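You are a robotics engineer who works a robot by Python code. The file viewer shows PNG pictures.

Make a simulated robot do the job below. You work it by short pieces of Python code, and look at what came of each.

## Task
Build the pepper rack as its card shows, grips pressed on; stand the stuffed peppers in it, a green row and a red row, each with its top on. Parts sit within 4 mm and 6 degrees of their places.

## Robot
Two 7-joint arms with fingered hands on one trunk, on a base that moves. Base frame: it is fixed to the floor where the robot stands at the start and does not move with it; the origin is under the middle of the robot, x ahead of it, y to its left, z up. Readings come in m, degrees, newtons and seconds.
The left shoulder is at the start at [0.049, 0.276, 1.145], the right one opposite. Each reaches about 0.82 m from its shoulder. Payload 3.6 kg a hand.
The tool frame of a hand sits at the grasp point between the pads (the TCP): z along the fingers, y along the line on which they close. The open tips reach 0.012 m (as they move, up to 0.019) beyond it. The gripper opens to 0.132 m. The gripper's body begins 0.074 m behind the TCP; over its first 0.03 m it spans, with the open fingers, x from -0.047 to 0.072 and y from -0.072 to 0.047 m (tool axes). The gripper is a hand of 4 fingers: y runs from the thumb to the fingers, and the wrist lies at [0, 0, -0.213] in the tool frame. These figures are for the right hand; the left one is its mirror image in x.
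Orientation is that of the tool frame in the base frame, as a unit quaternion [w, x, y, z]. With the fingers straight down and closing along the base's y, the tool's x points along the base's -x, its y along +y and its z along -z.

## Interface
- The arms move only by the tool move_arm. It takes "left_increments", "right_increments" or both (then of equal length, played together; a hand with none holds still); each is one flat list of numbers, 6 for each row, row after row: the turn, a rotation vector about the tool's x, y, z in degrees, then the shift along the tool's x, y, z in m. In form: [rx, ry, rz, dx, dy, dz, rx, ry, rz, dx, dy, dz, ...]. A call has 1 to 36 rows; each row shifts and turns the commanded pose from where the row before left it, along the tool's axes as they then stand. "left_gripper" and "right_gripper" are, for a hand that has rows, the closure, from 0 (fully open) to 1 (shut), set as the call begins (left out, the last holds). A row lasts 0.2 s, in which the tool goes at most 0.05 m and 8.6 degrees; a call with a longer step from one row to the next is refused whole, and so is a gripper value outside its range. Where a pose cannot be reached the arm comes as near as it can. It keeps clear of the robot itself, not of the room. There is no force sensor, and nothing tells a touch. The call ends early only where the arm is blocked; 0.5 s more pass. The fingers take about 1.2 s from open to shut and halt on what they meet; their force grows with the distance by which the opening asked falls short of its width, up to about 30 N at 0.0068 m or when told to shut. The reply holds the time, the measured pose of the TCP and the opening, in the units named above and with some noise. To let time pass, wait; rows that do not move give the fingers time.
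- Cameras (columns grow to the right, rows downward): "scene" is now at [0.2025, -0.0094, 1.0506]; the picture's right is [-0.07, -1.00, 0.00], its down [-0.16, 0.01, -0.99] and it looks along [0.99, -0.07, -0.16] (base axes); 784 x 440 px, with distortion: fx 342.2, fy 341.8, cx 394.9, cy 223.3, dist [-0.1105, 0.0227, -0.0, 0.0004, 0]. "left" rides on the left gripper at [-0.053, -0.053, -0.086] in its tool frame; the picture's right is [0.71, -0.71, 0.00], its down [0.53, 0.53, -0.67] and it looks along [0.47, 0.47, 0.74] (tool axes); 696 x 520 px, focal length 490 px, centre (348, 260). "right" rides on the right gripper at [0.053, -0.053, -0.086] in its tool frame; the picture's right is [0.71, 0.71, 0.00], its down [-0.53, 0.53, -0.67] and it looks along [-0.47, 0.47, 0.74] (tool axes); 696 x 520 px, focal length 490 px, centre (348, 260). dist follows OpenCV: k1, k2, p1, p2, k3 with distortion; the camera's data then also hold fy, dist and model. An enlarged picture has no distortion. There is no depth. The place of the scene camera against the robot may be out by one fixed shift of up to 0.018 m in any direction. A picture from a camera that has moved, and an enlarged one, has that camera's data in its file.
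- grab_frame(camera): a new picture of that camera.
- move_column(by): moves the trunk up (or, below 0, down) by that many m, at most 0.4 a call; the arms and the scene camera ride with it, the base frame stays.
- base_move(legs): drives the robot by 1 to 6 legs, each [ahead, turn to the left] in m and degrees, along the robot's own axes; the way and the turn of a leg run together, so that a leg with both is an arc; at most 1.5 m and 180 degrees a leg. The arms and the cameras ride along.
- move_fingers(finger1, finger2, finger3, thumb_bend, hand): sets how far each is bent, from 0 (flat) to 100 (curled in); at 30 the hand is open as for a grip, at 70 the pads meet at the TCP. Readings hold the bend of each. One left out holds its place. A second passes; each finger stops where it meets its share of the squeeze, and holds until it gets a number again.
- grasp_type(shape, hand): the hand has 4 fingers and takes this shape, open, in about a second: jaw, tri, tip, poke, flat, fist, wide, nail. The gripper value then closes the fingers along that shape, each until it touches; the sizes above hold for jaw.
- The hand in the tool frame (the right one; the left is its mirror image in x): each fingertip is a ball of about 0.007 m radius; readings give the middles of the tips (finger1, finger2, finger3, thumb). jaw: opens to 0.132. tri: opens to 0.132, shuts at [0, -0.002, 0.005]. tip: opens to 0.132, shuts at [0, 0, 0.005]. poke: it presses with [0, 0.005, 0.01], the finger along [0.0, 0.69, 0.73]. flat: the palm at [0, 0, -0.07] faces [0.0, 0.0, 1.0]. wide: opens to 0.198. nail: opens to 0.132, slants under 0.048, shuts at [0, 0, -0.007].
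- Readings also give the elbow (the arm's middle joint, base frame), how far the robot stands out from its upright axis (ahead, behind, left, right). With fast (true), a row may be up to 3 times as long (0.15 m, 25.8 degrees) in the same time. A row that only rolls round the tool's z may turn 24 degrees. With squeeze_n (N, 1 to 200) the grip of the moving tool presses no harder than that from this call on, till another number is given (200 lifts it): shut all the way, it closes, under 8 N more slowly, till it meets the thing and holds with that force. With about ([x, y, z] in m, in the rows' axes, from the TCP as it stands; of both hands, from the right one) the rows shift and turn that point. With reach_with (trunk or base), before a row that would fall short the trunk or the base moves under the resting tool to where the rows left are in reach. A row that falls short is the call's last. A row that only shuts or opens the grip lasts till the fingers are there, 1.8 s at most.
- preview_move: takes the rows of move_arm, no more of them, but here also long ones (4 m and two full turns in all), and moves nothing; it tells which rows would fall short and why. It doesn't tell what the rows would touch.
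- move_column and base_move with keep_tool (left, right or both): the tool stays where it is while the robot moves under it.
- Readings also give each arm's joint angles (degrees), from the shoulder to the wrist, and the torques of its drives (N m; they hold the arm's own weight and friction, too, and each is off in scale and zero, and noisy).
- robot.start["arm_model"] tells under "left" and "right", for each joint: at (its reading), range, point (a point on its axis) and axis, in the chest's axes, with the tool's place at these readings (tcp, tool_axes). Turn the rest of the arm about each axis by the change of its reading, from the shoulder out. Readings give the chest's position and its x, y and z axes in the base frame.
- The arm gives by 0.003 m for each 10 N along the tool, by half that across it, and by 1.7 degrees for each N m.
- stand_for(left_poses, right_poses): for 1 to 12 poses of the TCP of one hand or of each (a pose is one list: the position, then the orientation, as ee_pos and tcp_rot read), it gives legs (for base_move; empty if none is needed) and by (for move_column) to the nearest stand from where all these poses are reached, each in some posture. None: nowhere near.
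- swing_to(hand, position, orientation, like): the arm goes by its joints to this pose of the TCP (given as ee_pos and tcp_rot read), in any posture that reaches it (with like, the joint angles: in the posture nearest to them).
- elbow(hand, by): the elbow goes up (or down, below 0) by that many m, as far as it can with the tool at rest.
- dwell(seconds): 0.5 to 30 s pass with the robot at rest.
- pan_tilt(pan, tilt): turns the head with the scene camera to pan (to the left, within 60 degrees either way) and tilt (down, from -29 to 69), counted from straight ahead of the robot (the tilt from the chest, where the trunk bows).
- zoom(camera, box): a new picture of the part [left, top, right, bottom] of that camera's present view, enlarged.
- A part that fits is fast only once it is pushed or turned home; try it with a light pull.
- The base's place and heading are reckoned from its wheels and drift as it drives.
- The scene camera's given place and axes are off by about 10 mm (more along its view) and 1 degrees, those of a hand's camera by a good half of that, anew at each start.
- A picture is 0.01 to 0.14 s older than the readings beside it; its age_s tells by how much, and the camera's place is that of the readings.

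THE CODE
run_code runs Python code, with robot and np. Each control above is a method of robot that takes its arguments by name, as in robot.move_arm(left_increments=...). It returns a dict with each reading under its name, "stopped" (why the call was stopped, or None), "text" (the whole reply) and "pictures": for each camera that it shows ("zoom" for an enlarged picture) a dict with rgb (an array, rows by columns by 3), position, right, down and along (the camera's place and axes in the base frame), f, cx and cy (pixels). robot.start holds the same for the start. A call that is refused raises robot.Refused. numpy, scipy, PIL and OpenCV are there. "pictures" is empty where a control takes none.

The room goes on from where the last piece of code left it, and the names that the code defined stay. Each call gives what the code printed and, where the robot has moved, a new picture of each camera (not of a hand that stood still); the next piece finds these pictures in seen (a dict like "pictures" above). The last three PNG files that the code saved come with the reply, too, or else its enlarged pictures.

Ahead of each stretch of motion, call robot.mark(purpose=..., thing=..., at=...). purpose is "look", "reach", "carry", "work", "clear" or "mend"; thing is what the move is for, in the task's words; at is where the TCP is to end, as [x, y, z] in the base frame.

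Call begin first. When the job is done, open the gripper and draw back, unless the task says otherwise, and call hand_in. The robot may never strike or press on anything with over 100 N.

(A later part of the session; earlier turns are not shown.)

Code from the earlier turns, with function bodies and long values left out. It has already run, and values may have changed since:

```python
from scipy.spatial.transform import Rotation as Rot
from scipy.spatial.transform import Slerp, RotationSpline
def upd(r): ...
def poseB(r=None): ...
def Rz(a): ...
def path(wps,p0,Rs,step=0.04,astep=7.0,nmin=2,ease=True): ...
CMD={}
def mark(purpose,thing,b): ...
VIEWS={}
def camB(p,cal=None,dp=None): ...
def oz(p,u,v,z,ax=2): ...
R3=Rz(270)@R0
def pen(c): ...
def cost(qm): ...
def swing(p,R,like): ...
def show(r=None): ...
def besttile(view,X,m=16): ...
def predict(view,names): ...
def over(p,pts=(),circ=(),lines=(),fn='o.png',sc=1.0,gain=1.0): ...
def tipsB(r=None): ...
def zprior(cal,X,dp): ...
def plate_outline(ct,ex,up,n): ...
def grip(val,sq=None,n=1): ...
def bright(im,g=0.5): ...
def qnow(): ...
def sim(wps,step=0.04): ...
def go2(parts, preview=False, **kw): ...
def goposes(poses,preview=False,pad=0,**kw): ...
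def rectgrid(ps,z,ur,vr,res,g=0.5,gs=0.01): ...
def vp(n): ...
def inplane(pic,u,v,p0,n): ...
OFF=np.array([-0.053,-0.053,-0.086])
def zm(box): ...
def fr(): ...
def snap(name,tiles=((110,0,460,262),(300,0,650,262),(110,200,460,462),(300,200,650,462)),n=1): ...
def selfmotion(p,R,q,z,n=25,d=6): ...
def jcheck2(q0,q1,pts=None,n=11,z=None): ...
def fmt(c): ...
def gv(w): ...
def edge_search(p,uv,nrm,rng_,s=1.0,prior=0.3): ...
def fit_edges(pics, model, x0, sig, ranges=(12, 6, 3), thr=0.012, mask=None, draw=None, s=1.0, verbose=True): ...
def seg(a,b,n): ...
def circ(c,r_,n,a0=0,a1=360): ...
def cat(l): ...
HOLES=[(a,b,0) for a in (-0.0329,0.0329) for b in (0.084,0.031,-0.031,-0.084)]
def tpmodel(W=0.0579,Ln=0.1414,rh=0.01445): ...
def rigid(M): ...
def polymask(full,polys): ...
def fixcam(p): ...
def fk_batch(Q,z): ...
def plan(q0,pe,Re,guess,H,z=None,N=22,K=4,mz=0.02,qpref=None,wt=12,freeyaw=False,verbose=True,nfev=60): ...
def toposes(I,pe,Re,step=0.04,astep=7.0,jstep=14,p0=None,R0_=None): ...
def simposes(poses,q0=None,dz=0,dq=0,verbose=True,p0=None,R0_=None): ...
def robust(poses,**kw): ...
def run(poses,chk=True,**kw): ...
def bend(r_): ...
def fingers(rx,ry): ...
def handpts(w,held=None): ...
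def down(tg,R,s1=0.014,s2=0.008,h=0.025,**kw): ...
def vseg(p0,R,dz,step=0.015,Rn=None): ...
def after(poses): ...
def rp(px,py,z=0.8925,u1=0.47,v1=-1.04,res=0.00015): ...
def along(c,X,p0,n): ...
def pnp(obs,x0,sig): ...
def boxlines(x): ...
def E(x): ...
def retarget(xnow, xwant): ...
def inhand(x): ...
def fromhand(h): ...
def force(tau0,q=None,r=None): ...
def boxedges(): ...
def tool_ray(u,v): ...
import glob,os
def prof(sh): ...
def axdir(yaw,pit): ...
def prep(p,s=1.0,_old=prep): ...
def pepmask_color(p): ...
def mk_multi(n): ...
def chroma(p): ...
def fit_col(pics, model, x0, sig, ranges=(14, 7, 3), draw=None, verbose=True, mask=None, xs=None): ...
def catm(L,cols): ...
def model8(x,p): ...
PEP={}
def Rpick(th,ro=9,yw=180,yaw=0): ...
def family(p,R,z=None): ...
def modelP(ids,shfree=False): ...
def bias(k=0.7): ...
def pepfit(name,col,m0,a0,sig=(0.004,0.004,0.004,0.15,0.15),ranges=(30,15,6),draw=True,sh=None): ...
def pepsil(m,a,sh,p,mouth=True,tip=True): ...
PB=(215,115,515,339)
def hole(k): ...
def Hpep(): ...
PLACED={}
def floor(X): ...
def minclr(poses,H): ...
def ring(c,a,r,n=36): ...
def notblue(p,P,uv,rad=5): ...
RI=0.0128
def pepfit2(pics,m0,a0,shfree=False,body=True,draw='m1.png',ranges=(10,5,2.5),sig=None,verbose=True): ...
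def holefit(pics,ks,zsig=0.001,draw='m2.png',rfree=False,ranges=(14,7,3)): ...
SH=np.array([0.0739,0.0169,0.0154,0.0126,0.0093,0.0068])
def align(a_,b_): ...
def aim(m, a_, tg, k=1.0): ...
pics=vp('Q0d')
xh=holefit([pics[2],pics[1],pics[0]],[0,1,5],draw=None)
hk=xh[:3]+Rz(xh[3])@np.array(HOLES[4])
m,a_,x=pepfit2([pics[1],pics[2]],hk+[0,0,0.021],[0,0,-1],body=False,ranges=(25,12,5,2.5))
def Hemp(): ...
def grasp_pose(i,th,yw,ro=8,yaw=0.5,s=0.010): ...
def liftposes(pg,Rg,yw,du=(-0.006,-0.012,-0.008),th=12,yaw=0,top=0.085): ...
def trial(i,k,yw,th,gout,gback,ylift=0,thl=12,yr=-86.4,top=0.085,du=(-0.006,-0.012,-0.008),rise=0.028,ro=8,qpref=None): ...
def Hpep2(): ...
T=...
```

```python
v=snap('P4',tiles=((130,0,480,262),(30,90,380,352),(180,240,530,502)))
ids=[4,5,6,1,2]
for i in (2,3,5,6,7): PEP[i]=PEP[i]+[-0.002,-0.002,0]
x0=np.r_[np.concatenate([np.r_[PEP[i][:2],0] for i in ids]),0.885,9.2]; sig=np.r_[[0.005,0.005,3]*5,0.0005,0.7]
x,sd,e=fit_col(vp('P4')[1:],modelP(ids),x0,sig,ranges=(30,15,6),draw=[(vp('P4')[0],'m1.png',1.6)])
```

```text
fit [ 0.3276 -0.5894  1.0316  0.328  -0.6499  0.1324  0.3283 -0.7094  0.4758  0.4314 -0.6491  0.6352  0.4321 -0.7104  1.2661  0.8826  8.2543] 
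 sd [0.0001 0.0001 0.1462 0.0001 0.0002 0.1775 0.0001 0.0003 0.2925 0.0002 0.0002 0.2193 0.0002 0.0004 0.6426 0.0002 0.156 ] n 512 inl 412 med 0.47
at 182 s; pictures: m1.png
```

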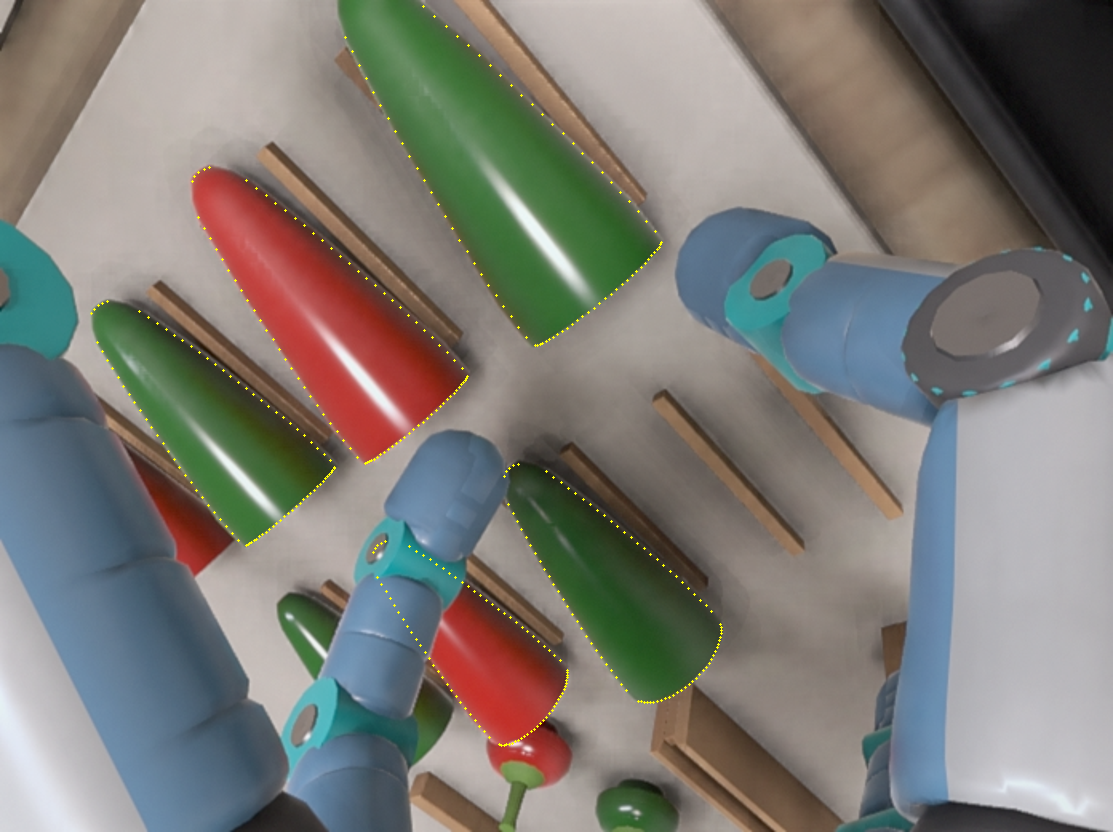

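```python
def measure(name,ids):
    x0=np.r_[np.concatenate([np.r_[PEP[i][:2],0.5] for i in ids]),0.885,9.2]; sig=np.r_[[0.005,0.005,3]*len(ids),0.00002,0.3]
    x,sd,e=fit_col(vp(name)[1:],modelP(ids),x0,sig,ranges=(25,12,6),verbose=False,draw=[(vp(name)[0],'m1.png',1.3)])
    for k,i in enumerate(ids): print(i,x[3*k:3*k+3],'moved',(x[3*k:3*k+2]-PEP[i][:2]).round(4)); PEP[i]=np.r_[x[3*k:3*k+2],0.885]
    print('n',len(e),'med',np.median(np.abs(e)).round(2)); return x
x=measure('P4',[4,5,6,1,2]); os.remove('m1.png')
def pick(i,th,yw,ro=8,yaw=0.5,k=0.7,rc=0.0203,s=0.010):
    pg,Rg=grasp_pose(i,th,yw,ro,yaw,s); b_=bias(k); tg=pg-b_
    go2([([(tg-0.02*Rg[:,2],Rg)],0.012,4),([(tg,Rg)],0.0075,4)],squeeze_n=8)
    fr(); print('landed off by',(CMD['est']-pg).round(4))
    return pg,Rg
def pinch(rc=0.0203):
    r=upd(robot.move_fingers(finger2=bend(rc),thumb_bend=bend(rc),hand='left')); show(); print(tipsB())
pg,Rg=pick(4,12,0)
if np.abs(CMD['est']-pg).max()<0.003: pinch()
```

```text
4 [ 0.3275 -0.5893  1.0602] moved [ 0.0013 -0.0009]
5 [ 0.3279 -0.6498  0.1583] moved [ 0.0013 -0.0039]
6 [ 0.3283 -0.7093  0.5496] moved [ 0.002  -0.0049]
1 [ 0.4312 -0.649   0.6585] moved [ 0.0033 -0.0022]
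2 [ 0.432  -0.7104  0.7657] moved [ 0.0051 -0.0057]
n 512 med 0.48
t 183.6 stopped None | tcp [ 0.3189 -0.5885  0.8873] rot vs R3 [-7.69 12.07  1.21] open 0.0921 fingers
  q [-19.7, 110.5, -95.5, 116.2, 70.8, 31.1, 7.0] elbow [ 0.3711 -0.6789  1.3587] chest [-0.2103 -0.6837  1.2736] bend [0.0, 58.0, 5.0, 57.0]
  tips [[-0.102, 0.0001, -0.0148], [-0.0003, 0.0275, 0.0059], [0.0972, 0.0, -0.0098], [0.0003, -0.0277, 0.0055]] tau [-1.72, 11.24, -2.29, -0.28, 0.03, -0.05, 0.07]
  err [0.0016 0.0016 0.0003] [ 0.32  0.11 -0.17]
landed off by [-0.0004 -0.0001 -0.0016]
t 184.9 stopped None | tcp [ 0.3189 -0.5883  0.8875] rot vs R3 [-7.69 12.07  1.21] open 0.0913 fingers
  q [-19.7, 110.6, -95.5, 116.2, 70.8, 31.1, 7.0] elbow [ 0.3714 -0.6774  1.3607] chest [-0.2103 -0.6837  1.2735] bend [0.0, 60.0, 5.0, 61.0]
  tips [[-0.102, 0.0001, -0.0148], [-0.0003, 0.0216, 0.0067], [0.0972, 0.0, -0.0098], [-0.0003, -0.0226, 0.0056]] tau [-1.55, 10.62, -2.32, -0.33, 0.02, -0.03, 0.05]
[[ 0.2222 -0.5871  0.9233]
 [ 0.318  -0.6106  0.8839]
 [ 0.4159 -0.5863  0.8766]
 [ 0.3166 -0.5667  0.8792]]
at 185 s; pictures: scene, left
```

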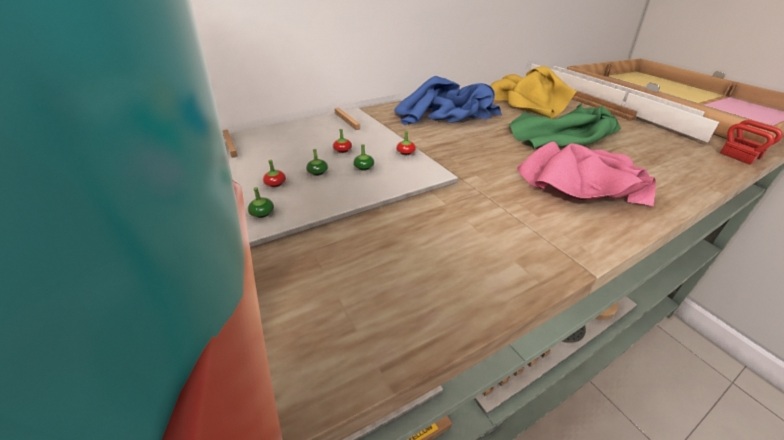

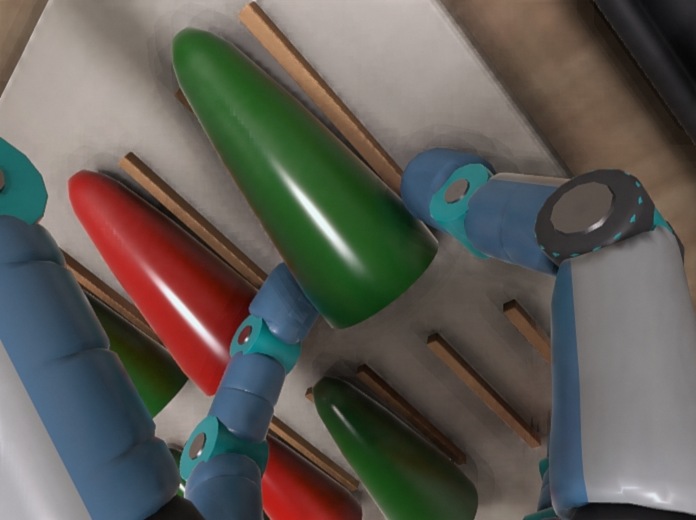

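```python
v=snap('P4b',tiles=((130,20,540,327),)); m,a_=pepfit('P4b','g',PEP[4],axdir(1,9.2),draw=False)
mark('carry','green pepper',hole(0)+[0,0,0.024])
ps3=liftposes(CMD['p'],CMD['R'],0,(-0.006,-0.012,-0.008),12,-5,0.085); assert robust(ps3)
run(ps3,squeeze_n=2)
v=snap('P4c',tiles=(PB,)); R=poseB()[1]
m,a_=pepfit('P4c','g',CMD['est']+R@[0.0,0,-0.003],R@[0.0,0.03,1],draw=False)
```

```text
mouth [ 0.3283 -0.5939  0.8791] axis [-0.996  0.052 -0.07 ] tilt 86.0 | tool: mouth [0.0114 0.0045 0.0065] axis [-0.959 -0.095  0.267] n 147 med 1.46 sd [0.0001 0.0002 0.0003 0.008  0.0059]
  sim n 7 [-24. 128. -92. 129.  58.  25.  14.] mar 15 dq 3 err 0.0001 clr [0.102 0.183 0.039]
  sim n 7 [-27. 127. -89. 128.  60.  25.  13.] mar 16 dq 3 err 0.0001 clr [0.106 0.182 0.039]
  sim n 7 [-21. 129. -94. 129.  56.  25.  16.] mar 15 dq 3 err 0.0001 clr [0.099 0.184 0.039]
t 186.8 stopped None | tcp [ 0.3089 -0.5857  0.97  ] rot vs R3 [ 0.56 12.3  -5.03] open 0.0923 fingers
  q [-24.5, 128.0, -92.3, 128.1, 57.1, 26.0, 15.1] elbow [ 0.3389 -0.7188  1.4398] chest [-0.2104 -0.6838  1.2735] bend [0.0, 61.0, 5.0, 61.0]
  tips [[-0.1029, -0.0003, -0.016], [0.0002, 0.0227, 0.0046], [0.0972, 0.0, -0.0098], [-0.0003, -0.0226, 0.0056]] tau [-1.01, 8.96, -1.94, -1.11, -0.04, -0.05, 0.08]
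  err [-0.0004  0.0015 -0.002 ] [ 0.05  0.3  -0.05]
numpy/_core/fromnumeric.py:3860: RuntimeWarning: Mean of empty slice.
  return _methods._mean(a, axis=axis, dtype=dtype,
numpy/_core/_methods.py:144: RuntimeWarning: invalid value encountered in scalar divide
  ret = ret.dtype.type(ret / rcount)
mouth [ 0.31   -0.5861  0.9728] axis [-0.215 -0.011 -0.977] tilt 12.4 | tool: mouth [ 0.    -0.    -0.003] axis [0.   0.03 1.  ] n 0 med nan sd [0.004 0.004 0.004 0.15  0.15 ]
at 187 s; pictures: scene, left, 424_zoom.png, 428_zoom.png
```

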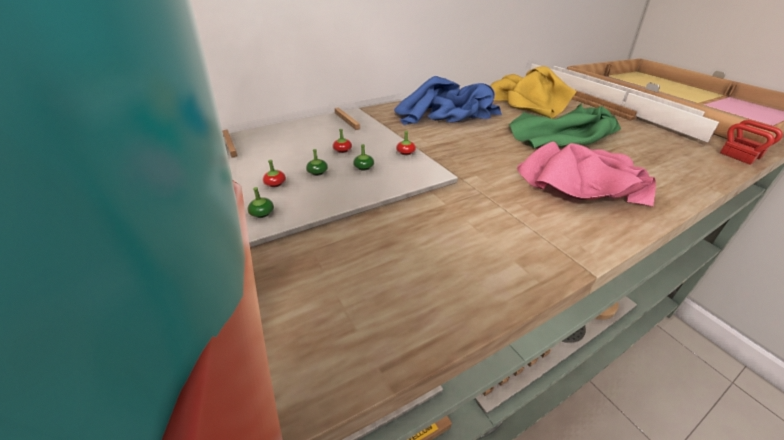

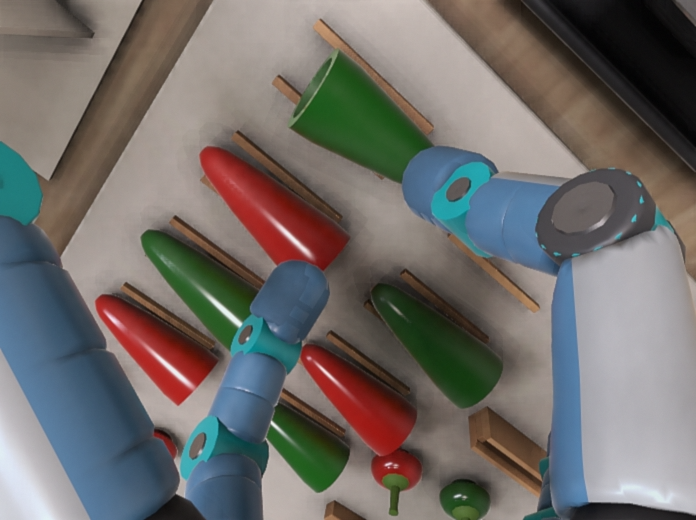

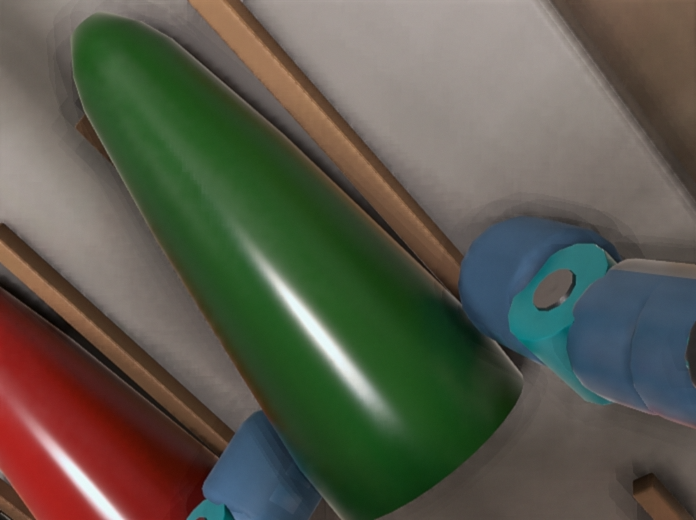

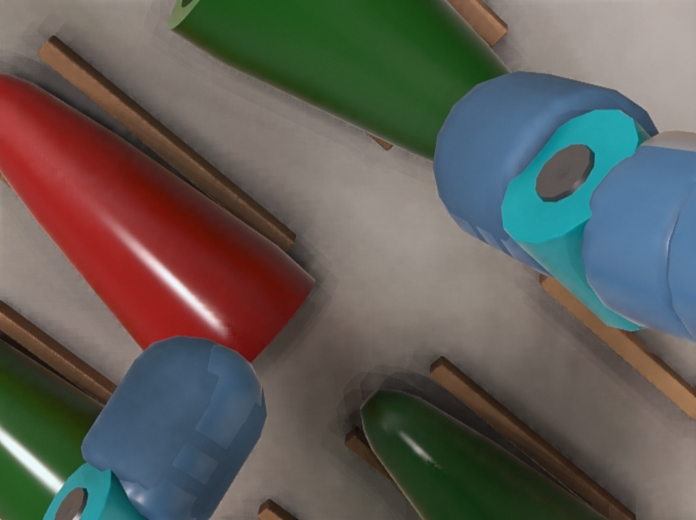

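```python
v=snap('P4d',tiles=((230,10,520,227),)); p=v['full']
print(oz(p,314,90,0.885),oz(p,440,170,0.876))
m,a_=pepfit('P4d','g',oz(p,314,90,0.885),[0.985,0,-0.16],sig=(0.004,0.004,0.002,0.15,0.15))
print('tip',m+a_*0.074, np.degrees(np.arctan2(a_[1],a_[0])))
```

```text
[ 0.2759 -0.5911  0.885 ] [ 0.3345 -0.5834  0.876 ]
mouth [ 0.2759 -0.5922  0.8808] axis [ 0.978  0.044 -0.202] tilt 78.3 | tool: mouth [-0.0131  0.0091  0.0941] axis [ 0.991 -0.13  -0.009] n 132 med 0.88 sd [0.0002 0.0002 0.0004 0.0117 0.0067]
tip [ 0.3482 -0.589   0.8658] 2.578751098626656
at 187 s; pictures: m1.png
```

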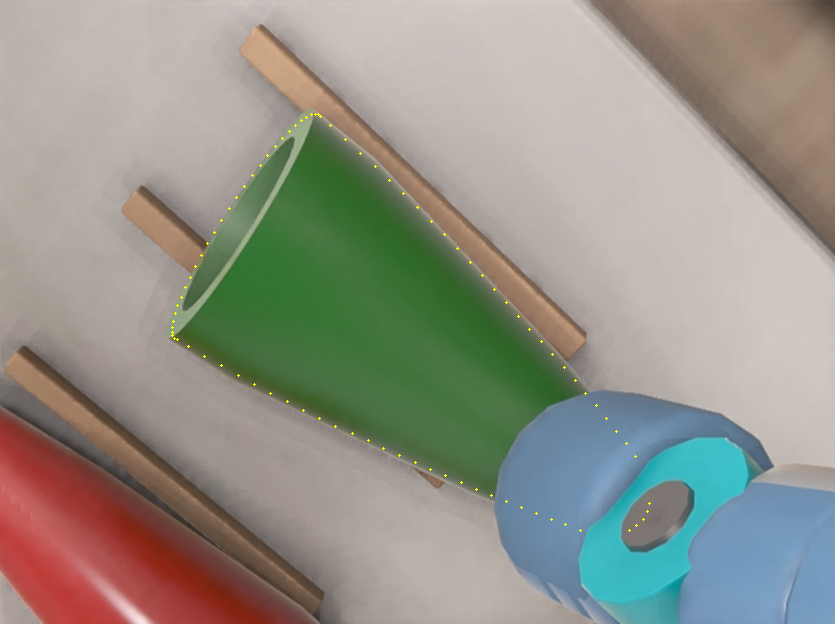

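```python
pics=vp('P4d')
m,a_,x=pepfit2([pics[1]],oz(pics[0],314,90,0.885),[0.985,0.04,-0.16],sig=(0.003,0.003,0.001,0.08,0.08),ranges=(8,4,2.5))
print('tip',m+a_*0.074, np.degrees(np.arctan2(a_[1],a_[0])))
for th in (0,6,12):
    Rg=Rpick(th,5,0,2); pg=np.array([0.286,-0.590,0.889])
    arc=[(pg+[0.059*(np.cos(np.radians(9))-np.cos(t)),0,0.059*(np.sin(t)-np.sin(np.radians(9)))],Rpick(th*(1-f),5*(1-f),0,2)) for f,t in zip(np.linspace(0,1,9)[1:],np.radians(np.linspace(9,85,9)[1:]))]
    ps=path([(pg-0.03*Rg[:,2],Rg),(pg,Rg)],CMD['p'],CMD['R'],0.012,4)+arc; d=simposes(ps); print(d['Q'][-9].round(0))
```

```text
mouth [ 0.2749 -0.5919  0.8827] axis [ 0.987  0.066 -0.15 ] tilt 81.4 | tool: mouth [-0.0144  0.0088  0.0923] axis [ 0.986 -0.153 -0.062] n 119 med 0.22 []
tip [ 0.3479 -0.587   0.8717] 3.832404764676012
  sim n 17 [  -9.  123. -104.  129.  101.   20.  -21.] mar 9 dq 13 err 0.0001 clr [0.073 0.179 0.04 ]
[ -11.  109. -105.  131.  120.   35.  -43.]
  sim n 17 [ -12.  123. -101.  129.  101.   21.  -21.] mar 13 dq 8 err 0.0001 clr [0.097 0.181 0.041]
[ -13.  110. -103.  128.  104.   29.  -27.]
  sim n 17 [-16. 123. -97. 129. 101.  22. -20.] mar 14 dq 4 err 0.0001 clr [0.101 0.181 0.042]
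[-17. 111. -98. 123.  84.  26.  -6.]
at 187 s; pictures: m1.png
```

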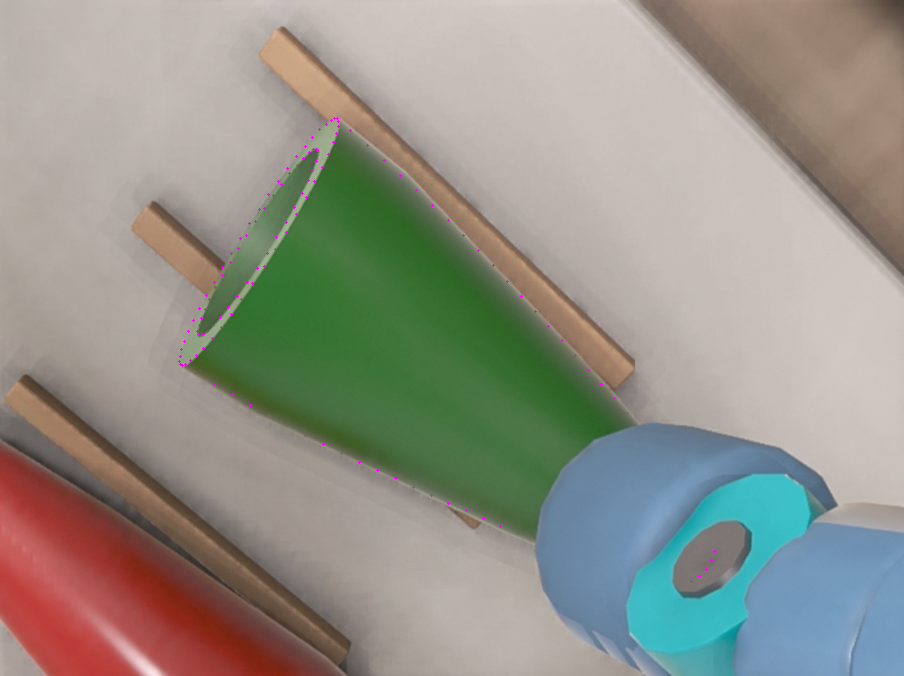

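```python
def pepfit3(pics,m0,a0,pose,mouth_vis=False,draw='m1.png',ranges=(14,7,3),sig=(0.003,0.003,0.003,0.08,0.08)):
    a0=np.array(a0,float); a0/=np.linalg.norm(a0); e1=np.cross(a0,[0.3,1,0.1]); e1/=np.linalg.norm(e1); e2=np.cross(a0,e1)
    def ax(x): a_=a0+x[3]*e1+x[4]*e2; return a_/np.linalg.norm(a_)
    def model(x,p):
        a_=ax(x); P,T,N=pepsil(x[:3],a_,SH,p,mouth=not mouth_vis); L=[(P,T)]
        if mouth_vis: L+=[ring(x[:3],a_,SH[1],48),ring(x[:3],a_,RI,40)]
        return np.vstack([l[0] for l in L]),np.vstack([l[1] for l in L])
    x,sd,e=fit_edges(pics,model,np.r_[m0,0,0],sig,ranges=ranges,mask=notblue,draw=(pics[0],draw,1.3) if draw else None,verbose=False)
    m,a_=x[:3],ax(x); R=pose[1]; t=camB(pics[0],np.zeros(6))[0]-R@OFF; mt,at=R.T@(m-t),R.T@a_
    s=(np.array([0,0,0.0055])-mt)@at
    print('mouth',m,'axis',a_.round(3),'| tool: mouth',mt,'axis',at.round(3),'pinch s',round(s,4),'axis off',(mt+s*at-[0,0,0.0055]).round(4),'n',len(e),'med',np.median(np.abs(e)).round(2))
    return m,a_
m,a_=pepfit3([VIEWS['P4b']['tiles'][0],VIEWS['P4b']['full']],[0.327,-0.589,0.884],axdir(1,9.2),VIEWS['P4b']['pose'])
m,a_=pepfit3([VIEWS['P0e']['tiles'][0]],[0.4263,-0.5866,0.8867],[-0.986,-0.032,-0.162],VIEWS['P0e']['pose'],True,draw='m2.png')
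m,a_=pepfit3([VIEWS['P4']['tiles'][0]],[0.327,-0.589,0.884],axdir(1,9.2),VIEWS['P4']['pose'],draw=None)
m,a_=pepfit3([VIEWS['P0b']['tiles'][0]],[0.427,-0.588,0.885],axdir(1,9.2),VIEWS['P0b']['pose'],True,draw=None)
```

```text
mouth [ 0.3264 -0.59    0.8849] axis [-0.988  0.005 -0.157] | tool: mouth [0.0084 0.0013 0.0008] axis [-0.933 -0.06   0.356] pinch s 0.0096 axis off [-0.0005  0.0007 -0.0013] n 141 med 0.42
mouth [ 0.4263 -0.5868  0.8867] axis [-0.986 -0.029 -0.165] | tool: mouth [-0.0097  0.0001  0.0031] axis [0.978 0.041 0.203] pinch s 0.01 axis off [ 0.0001  0.0005 -0.0004] n 133 med 0.22
mouth [ 0.3271 -0.5882  0.8846] axis [-0.987 -0.022 -0.157] | tool: mouth [0.0089 0.0021 0.0472] axis [-0.933 -0.041  0.357] pinch s -0.0065 axis off [0.015  0.0023 0.0393] n 80 med 0.29
mouth [ 0.4273 -0.5878  0.8849] axis [-0.989 -0.015 -0.148] | tool: mouth [-0.0057 -0.0022  0.0577] axis [0.972 0.002 0.235] pinch s -0.0067 axis off [-0.0123 -0.0022  0.0507] n 125 med 0.16
at 187 s; pictures: m1.png, m2.png
```

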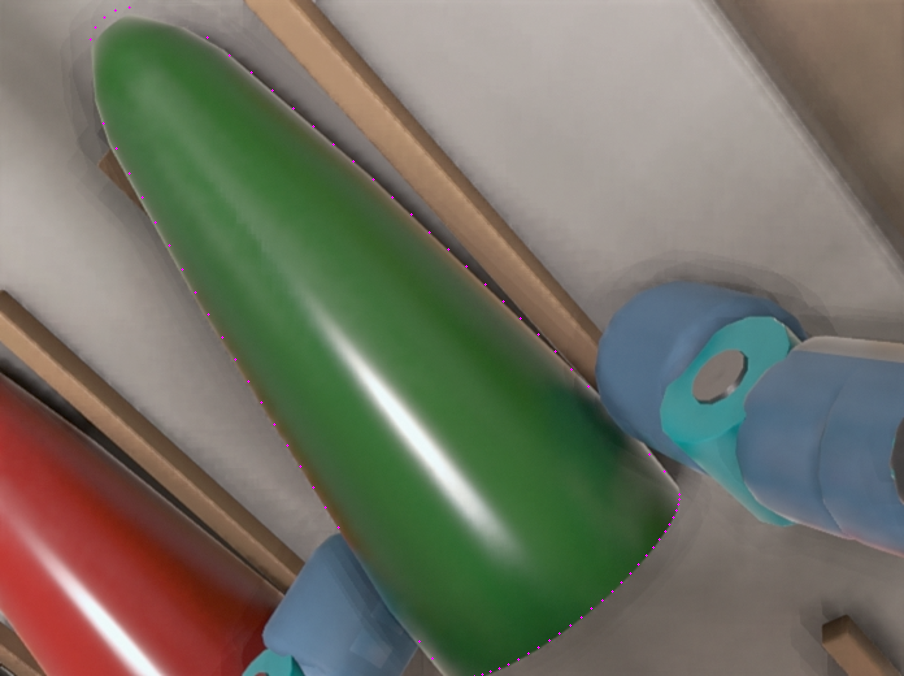

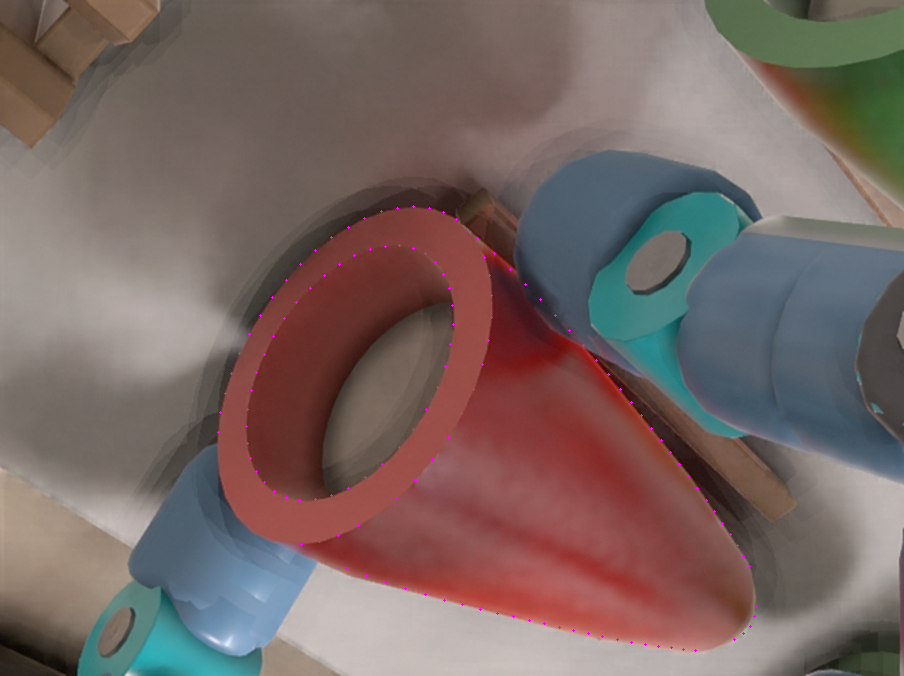

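```python
SH=np.array([0.0728,0.0169,0.0154,0.0127,0.0095,0.0069])
m,a_=pepfit3([vp('P4d')[1]],[0.275,-0.591,0.884],[0.987,0.066,-0.15],poseB(),True,draw=None,sig=(0.003,0.003,0.001,0.05,0.05))
mR=np.array([0.2752,-0.5908,0.8848]); aR=np.array([0.987,0.06,-0.157]); aR/=np.linalg.norm(aR)
Rg=Rpick(7,1,0,3); pg=mR+0.0115*aR-0.0055*Rg[:,2]
mark('mend','green pepper',pg)
upd(robot.move_fingers(finger2=bend(0.028),thumb_bend=bend(0.028),hand='left'))
ps=path([(pg-0.032*Rg[:,2],Rg)],CMD['p'],CMD['R'],0.014,4); assert robust(ps)
run(ps,squeeze_n=20); v=snap('P4e',tiles=((220,50,570,312),))
m,a_=pepfit3([vp('P4e')[1]],mR,aR,poseB(),True)
```

```text
mouth [ 0.2749 -0.5919  0.8827] axis [ 0.987  0.066 -0.15 ] | tool: mouth [-0.0144  0.0088  0.0924] axis [ 0.986 -0.152 -0.062] pinch s 0.021 axis off [0.0062 0.0057 0.0856] n 122 med 0.21
  sim n 5 [ -13.  118. -101.  131.   98.   22.  -19.] mar 13 dq 11 err 0.0 clr [0.104 0.193 0.042]
  sim n 5 [-18. 117. -96. 130.  99.  23. -20.] mar 14 dq 11 err 0.0 clr [0.104 0.191 0.042]
  sim n 5 [  -8.  119. -106.  131.   96.   21.  -18.] mar 13 dq 12 err 0.0 clr [0.102 0.196 0.042]
t 189.6 stopped None | tcp [ 0.2904 -0.5898  0.9193] rot vs R3 [-0.82  7.06  3.05] open 0.0885 fingers
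  q [-13.4, 118.5, -100.8, 130.6, 95.5, 21.9, -16.7] elbow [ 0.3577 -0.6875  1.4016] chest [-0.2105 -0.6838  1.2735] bend [0.0, 57.0, 5.0, 57.0]
  tips [[-0.0977, 0.0004, -0.0121], [0.0003, 0.0281, 0.0047], [0.0972, 0.0, -0.0098], [0.0002, -0.0288, 0.006]] tau [-1.03, 9.85, -2.1, 0.13, 0.11, -0.05, 0.01]
  err [-0.0007 -0.0005 -0.0009] [ 0.36  0.09 -0.03]
mouth [ 0.2746 -0.5904  0.8854] axis [ 0.988  0.067 -0.141] | tool: mouth [-0.0119 -0.0001  0.0357] axis [ 1.    -0.015  0.018] pinch s 0.0113 axis off [-0.0006 -0.0003  0.0304] n 133 med 0.22
at 190 s; pictures: scene, left, m1.png
```

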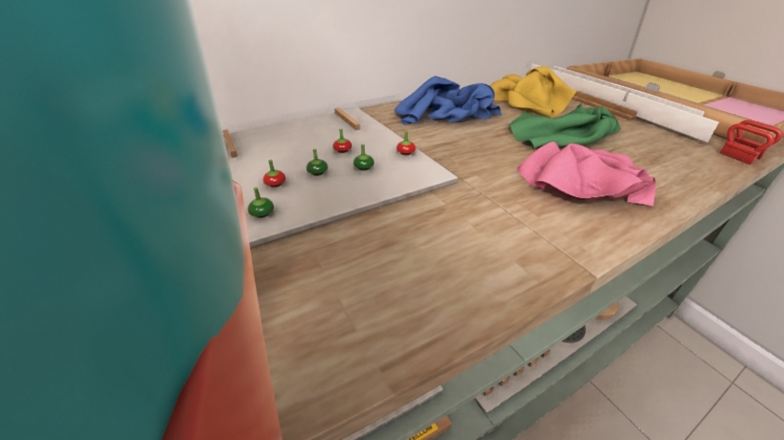

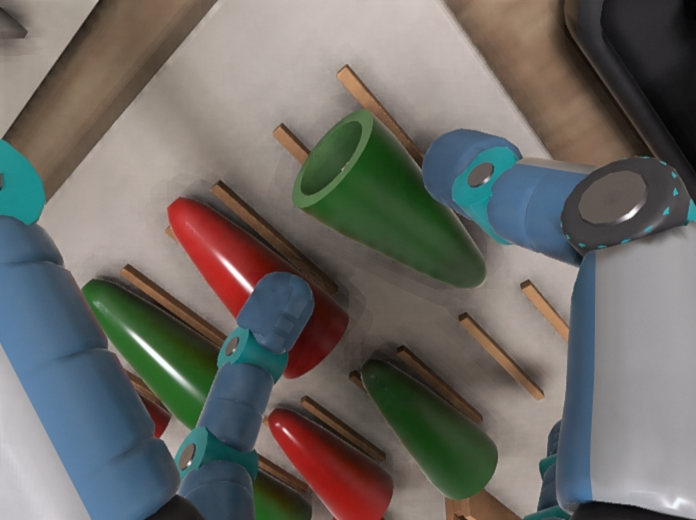

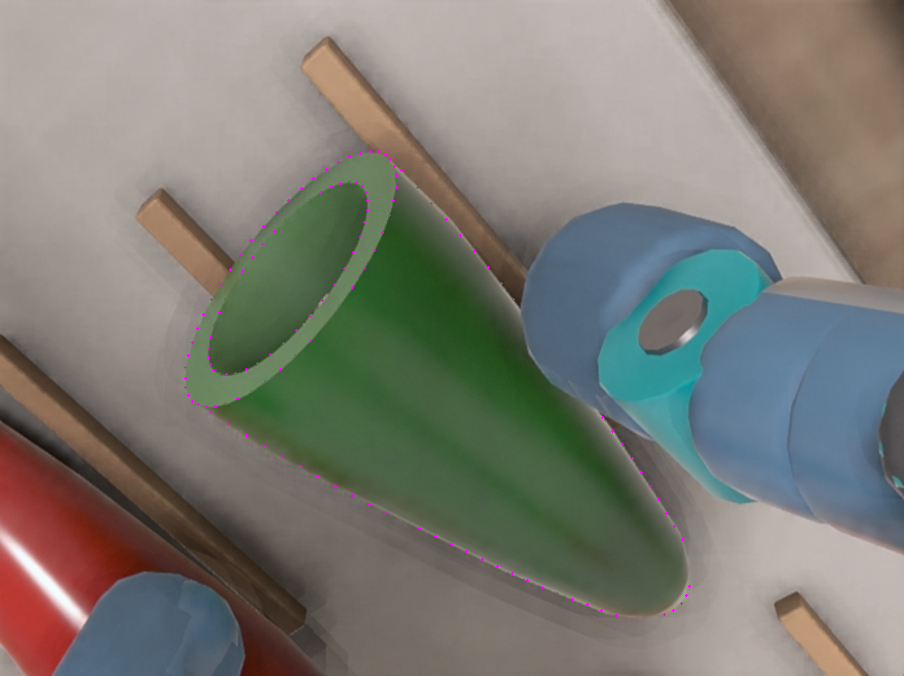

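```python
def grasp_from(m,a_,Rg,s=0.0115): return m+s*a_-0.0055*Rg[:,2]
def descend(pg,Rg,k=0.7,**kw):
    tg=pg-bias(k); d=np.linalg.norm(tg-CMD['p'])
    parts=[([(tg-0.018*Rg[:,2],Rg)],0.012,4)] if d>0.026 else []
    go2(parts+[([(tg,Rg)],0.007,4)],**kw); fr(); print('landed off by',(CMD['est']-pg).round(4))
def arcposes(a_,R1,phi1=12,s=0.0115,n=10,extra=0.001,p0=None,R0_=None):
    p0=CMD['p'] if p0 is None else p0; R0_=CMD['R'] if R0_ is None else R0_
    h=np.r_[a_[:2],0]; h/=np.linalg.norm(h); rho=SH[0]-0.005-s; e0=np.arcsin(-a_[2]); pin0=p0+0.0055*R0_[:,2]; sl=Slerp([0,1],Rot.from_matrix([R0_,R1]))
    w=np.ones(n); w[0]=w[-1]=0.6; F=np.minimum(np.cumsum(w)/w.sum(),1); out=[]
    for f in F:
        e=e0+f*(np.radians(90-phi1)-e0); R=sl(f).as_matrix()
        pin=pin0+h*rho*(np.cos(e0)-np.cos(e))+np.array([0,0,rho*(np.sin(e)-np.sin(e0))+f*(extra-0.0014)])
        out.append((pin-0.0055*R[:,2],R))
    return out
mm=(m+mR)/2; mm[:2]=m[:2]; pg=grasp_from(mm,a_,Rg); aR=a_.copy()
ps=arcposes(aR,Rpick(-7,0,0,3),p0=pg,R0_=Rg); robust(path([(pg,Rg)],CMD['p'],CMD['R'],0.01)+ps); print(ps[-1][0])
descend(pg,Rg,squeeze_n=8)
if np.abs(CMD['est']-pg).max()<0.0025: pinch(0.0195)
v=snap('P4f',tiles=((220,110,570,372),)); m,a_=pepfit3([vp('P4f')[1]],mm,aR,poseB(),True)
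```

```text
sim n 15 [ -14.  121. -101.  135.  127.   30.  -47.] mar 9 dq 4 err 0.0001 clr [0.087 0.182 0.063]
  sim n 15 [-17. 120. -97. 135. 128.  31. -47.] mar 9 dq 3 err 0.0001 clr [0.087 0.181 0.064]
  sim n 15 [ -11.  122. -104.  135.  127.   29.  -47.] mar 9 dq 4 err 0.0001 clr [0.087 0.183 0.062]
[ 0.3292 -0.5867  0.9357]
t 190.9 stopped None | tcp [ 0.2872 -0.589   0.8918] rot vs R3 [-1.    6.74  2.94] open 0.0885 fingers
  q [-12.6, 112.8, -100.2, 128.2, 105.7, 22.5, -26.0] elbow [ 0.3693 -0.682   1.3702] chest [-0.2102 -0.6838  1.2735] bend [0.0, 57.0, 5.0, 57.0]
  tips [[-0.0977, 0.0004, -0.0121], [0.0003, 0.0281, 0.0047], [0.0972, 0.0, -0.0098], [0.0002, -0.0288, 0.006]] tau [-1.08, 10.28, -1.57, 0.21, -0.02, -0.22, 0.07]
  err [0.0004 0.0005 0.0023] [ 0.18 -0.22 -0.13]
landed off by [0.0006 0.0003 0.0024]
t 192.2 stopped None | tcp [ 0.2872 -0.5889  0.8922] rot vs R3 [-1.    6.74  2.94] open 0.0873 fingers
  q [-12.7, 112.8, -100.2, 128.2, 105.6, 22.5, -25.9] elbow [ 0.3712 -0.68    1.369 ] chest [-0.2104 -0.6837  1.2736] bend [0.0, 60.0, 5.0, 63.0]
  tips [[-0.0977, 0.0004, -0.0121], [-0.0005, 0.0222, 0.0057], [0.0972, 0.0, -0.0098], [0.0001, -0.0194, 0.0056]] tau [-1.21, 10.52, -1.81, 0.32, 0.01, -0.13, 0.07]
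[[ 0.1917 -0.5939  0.9157]
 [ 0.2872 -0.6112  0.8869]
 [ 0.3847 -0.5838  0.8905]
 [ 0.2856 -0.5696  0.8863]]
mouth [ 0.2744 -0.5903  0.886 ] axis [ 0.988  0.066 -0.142] | tool: mouth [-0.0121  0.0006  0.0071] axis [ 1.    -0.016  0.024] pinch s 0.0121 axis off [-0.      0.0004  0.0019] n 123 med 0.3
at 192 s; pictures: scene, left, m1.png
```

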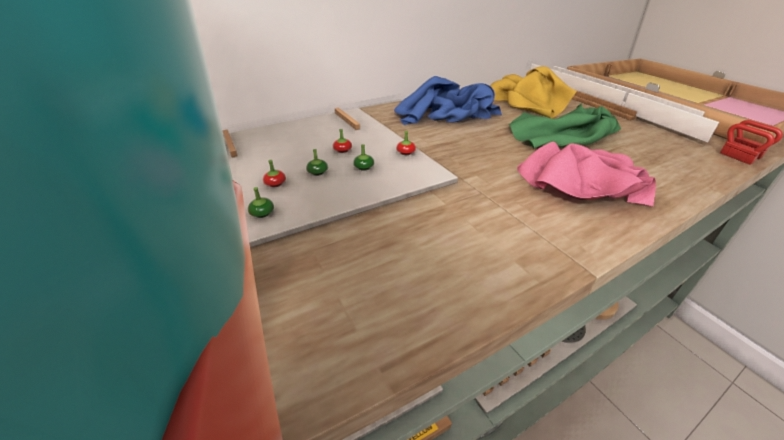

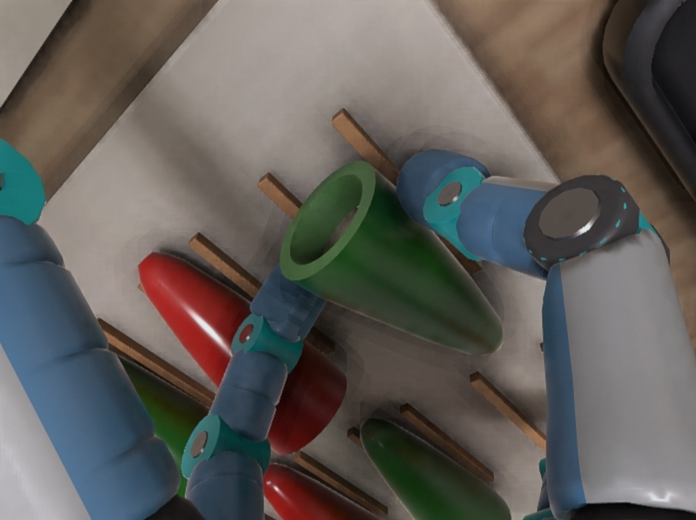

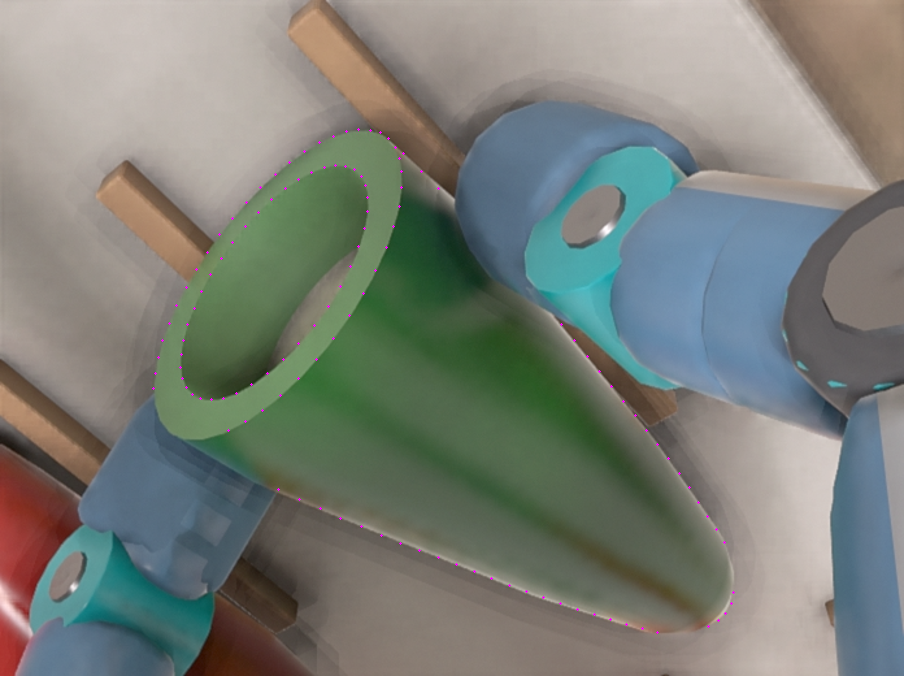

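```python
mark('carry','green pepper',hole(0)+[0,0,0.024])
ps=[(CMD['p']-[0,0,0.0018],CMD['R'])]+arcposes(aR,Rpick(-7,0,0,3),p0=pg+[0.0003,0,0.0005],R0_=Rg,s=0.012)
run(ps,squeeze_n=3)
v=snap('P4g',tiles=(PB,))
```

```text
t 194.7 stopped None | tcp [ 0.3291 -0.5852  0.9381] rot vs R3 [ 0.49 -6.99  2.94] open 0.0839 fingers
  q [-10.5, 123.0, -104.7, 135.5, 124.8, 28.7, -45.6] elbow [ 0.3456 -0.6924  1.4206] chest [-0.2112 -0.685   1.2698] bend [6.0, 60.0, 5.0, 62.0]
  tips [[-0.0958, 0.0, -0.0085], [-0.0003, 0.0236, 0.0059], [0.0972, 0.0, -0.0098], [0.0001, -0.0194, 0.0056]] tau [-1.64, 9.94, -1.59, 0.03, 0.21, -0.1, 0.0]
  err [-0.      0.0015  0.0023] [ 0.3   0.01 -0.04]
at 195 s; pictures: scene, left, 448_zoom.png
```

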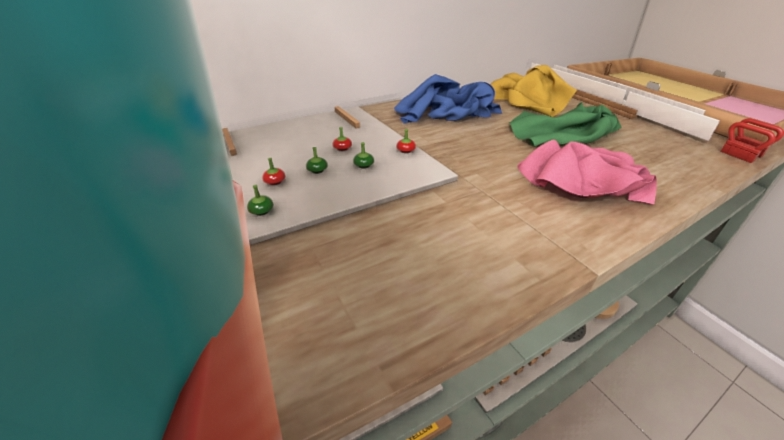

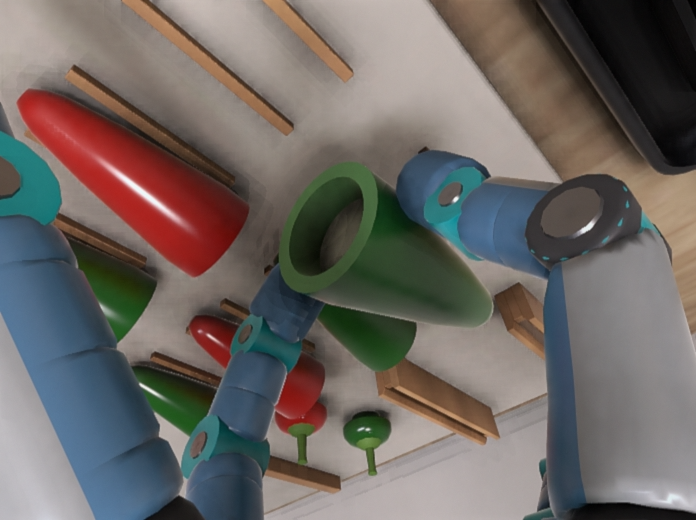

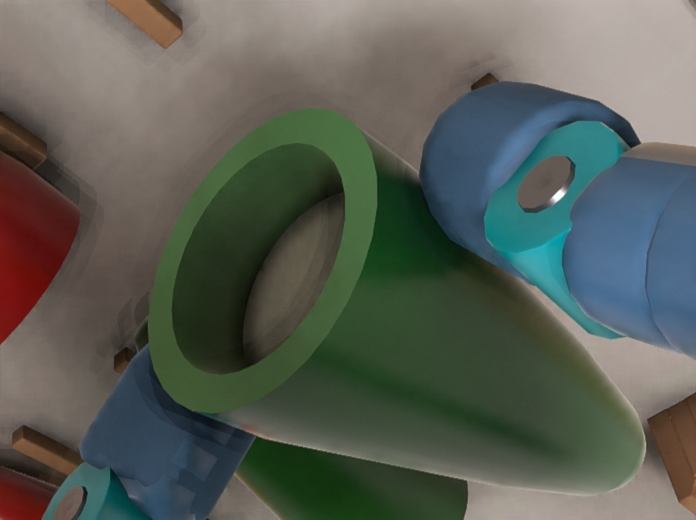

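```python
R=poseB()[1]; v=snap('P4g',tiles=((220,110,570,372),))
m,a_=pepfit3([vp('P4g')[1]],CMD['est']+R@[-0.012,0.001,0.005],R@[0.99,0,0.13],poseB(),True,ranges=(20,10,4))
print('tip',m+a_*SH[0],'elev',np.degrees(np.arcsin(-a_[2])))
```

```text
mouth [ 0.3182 -0.5875  0.9314] axis [ 0.993  0.063 -0.099] | tool: mouth [-0.0117  0.0012  0.0055] axis [ 0.975 -0.011  0.22 ] pinch s 0.0115 axis off [-0.0006  0.0011  0.0025] n 126 med 0.24
tip [ 0.3905 -0.5829  0.9242] elev 5.708332971848684
at 195 s; pictures: m1.png
```

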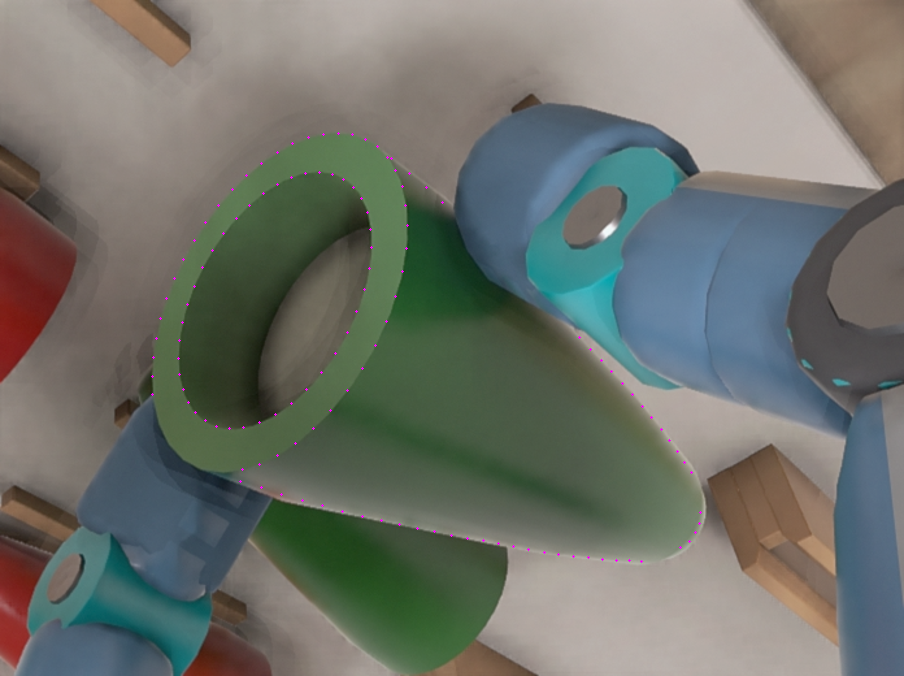

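```python
Rb=Rpick(-2,0,0,2); pb=np.array([0.291,-0.590,0.8885])
mark('mend','green pepper',pb)
ps=path([(pb+[0.006,0,0.014],Rb),(pb+[0,0,0.001],Rb)],CMD['p'],CMD['R'],0.012,3,ease=False); assert robust(ps) 
run(ps); fr(); print(CMD['est'])
v=snap('P4h',tiles=((220,110,570,372),)); R=poseB()[1]
m,a_=pepfit3([vp('P4h')[1]],CMD['est']+R@[-0.012,0.001,0.005],R@[0.98,0,0.2],poseB(),True,ranges=(20,10,4))
```

```text
sim n 6 [ -10.  111. -102.  133.  135.   31.  -56.] mar 9 dq 2 err 0.0001 clr [0.076 0.181 0.068]
  sim n 6 [  -6.  110. -106.  133.  135.   31.  -56.] mar 9 dq 2 err 0.0001 clr [0.076 0.18  0.067]
  sim n 6 [-13. 112. -99. 134. 135.  31. -55.] mar 8 dq 3 err 0.0001 clr [0.076 0.182 0.069]
t 196.3 stopped None | tcp [ 0.2934 -0.5879  0.8911] rot vs R3 [ 0.09 -1.89  2.09] open 0.0839 fingers
  q [-10.5, 112.6, -102.7, 133.5, 131.9, 30.2, -53.0] elbow [ 0.3678 -0.6805  1.3669] chest [-0.2111 -0.6849  1.2698] bend [6.0, 60.0, 5.0, 62.0]
  tips [[-0.0958, 0.0, -0.0085], [-0.0001, 0.0225, 0.0058], [0.0972, 0.0, -0.0098], [0.0001, -0.0194, 0.0056]] tau [-0.36, 10.2, -1.21, 0.38, 0.14, -0.13, 0.05]
  err [0.0024 0.0021 0.0016] [0.06 0.11 0.09]
[ 0.2937 -0.588   0.891 ]
mouth [ 0.2815 -0.589   0.8856] axis [ 0.988  0.049 -0.144] | tool: mouth [-0.0124  0.0006  0.005 ] axis [ 0.984 -0.013  0.177] pinch s 0.0123 axis off [-0.0003  0.0004  0.0016] n 125 med 0.29
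at 196 s; pictures: scene, left, m1.png
```

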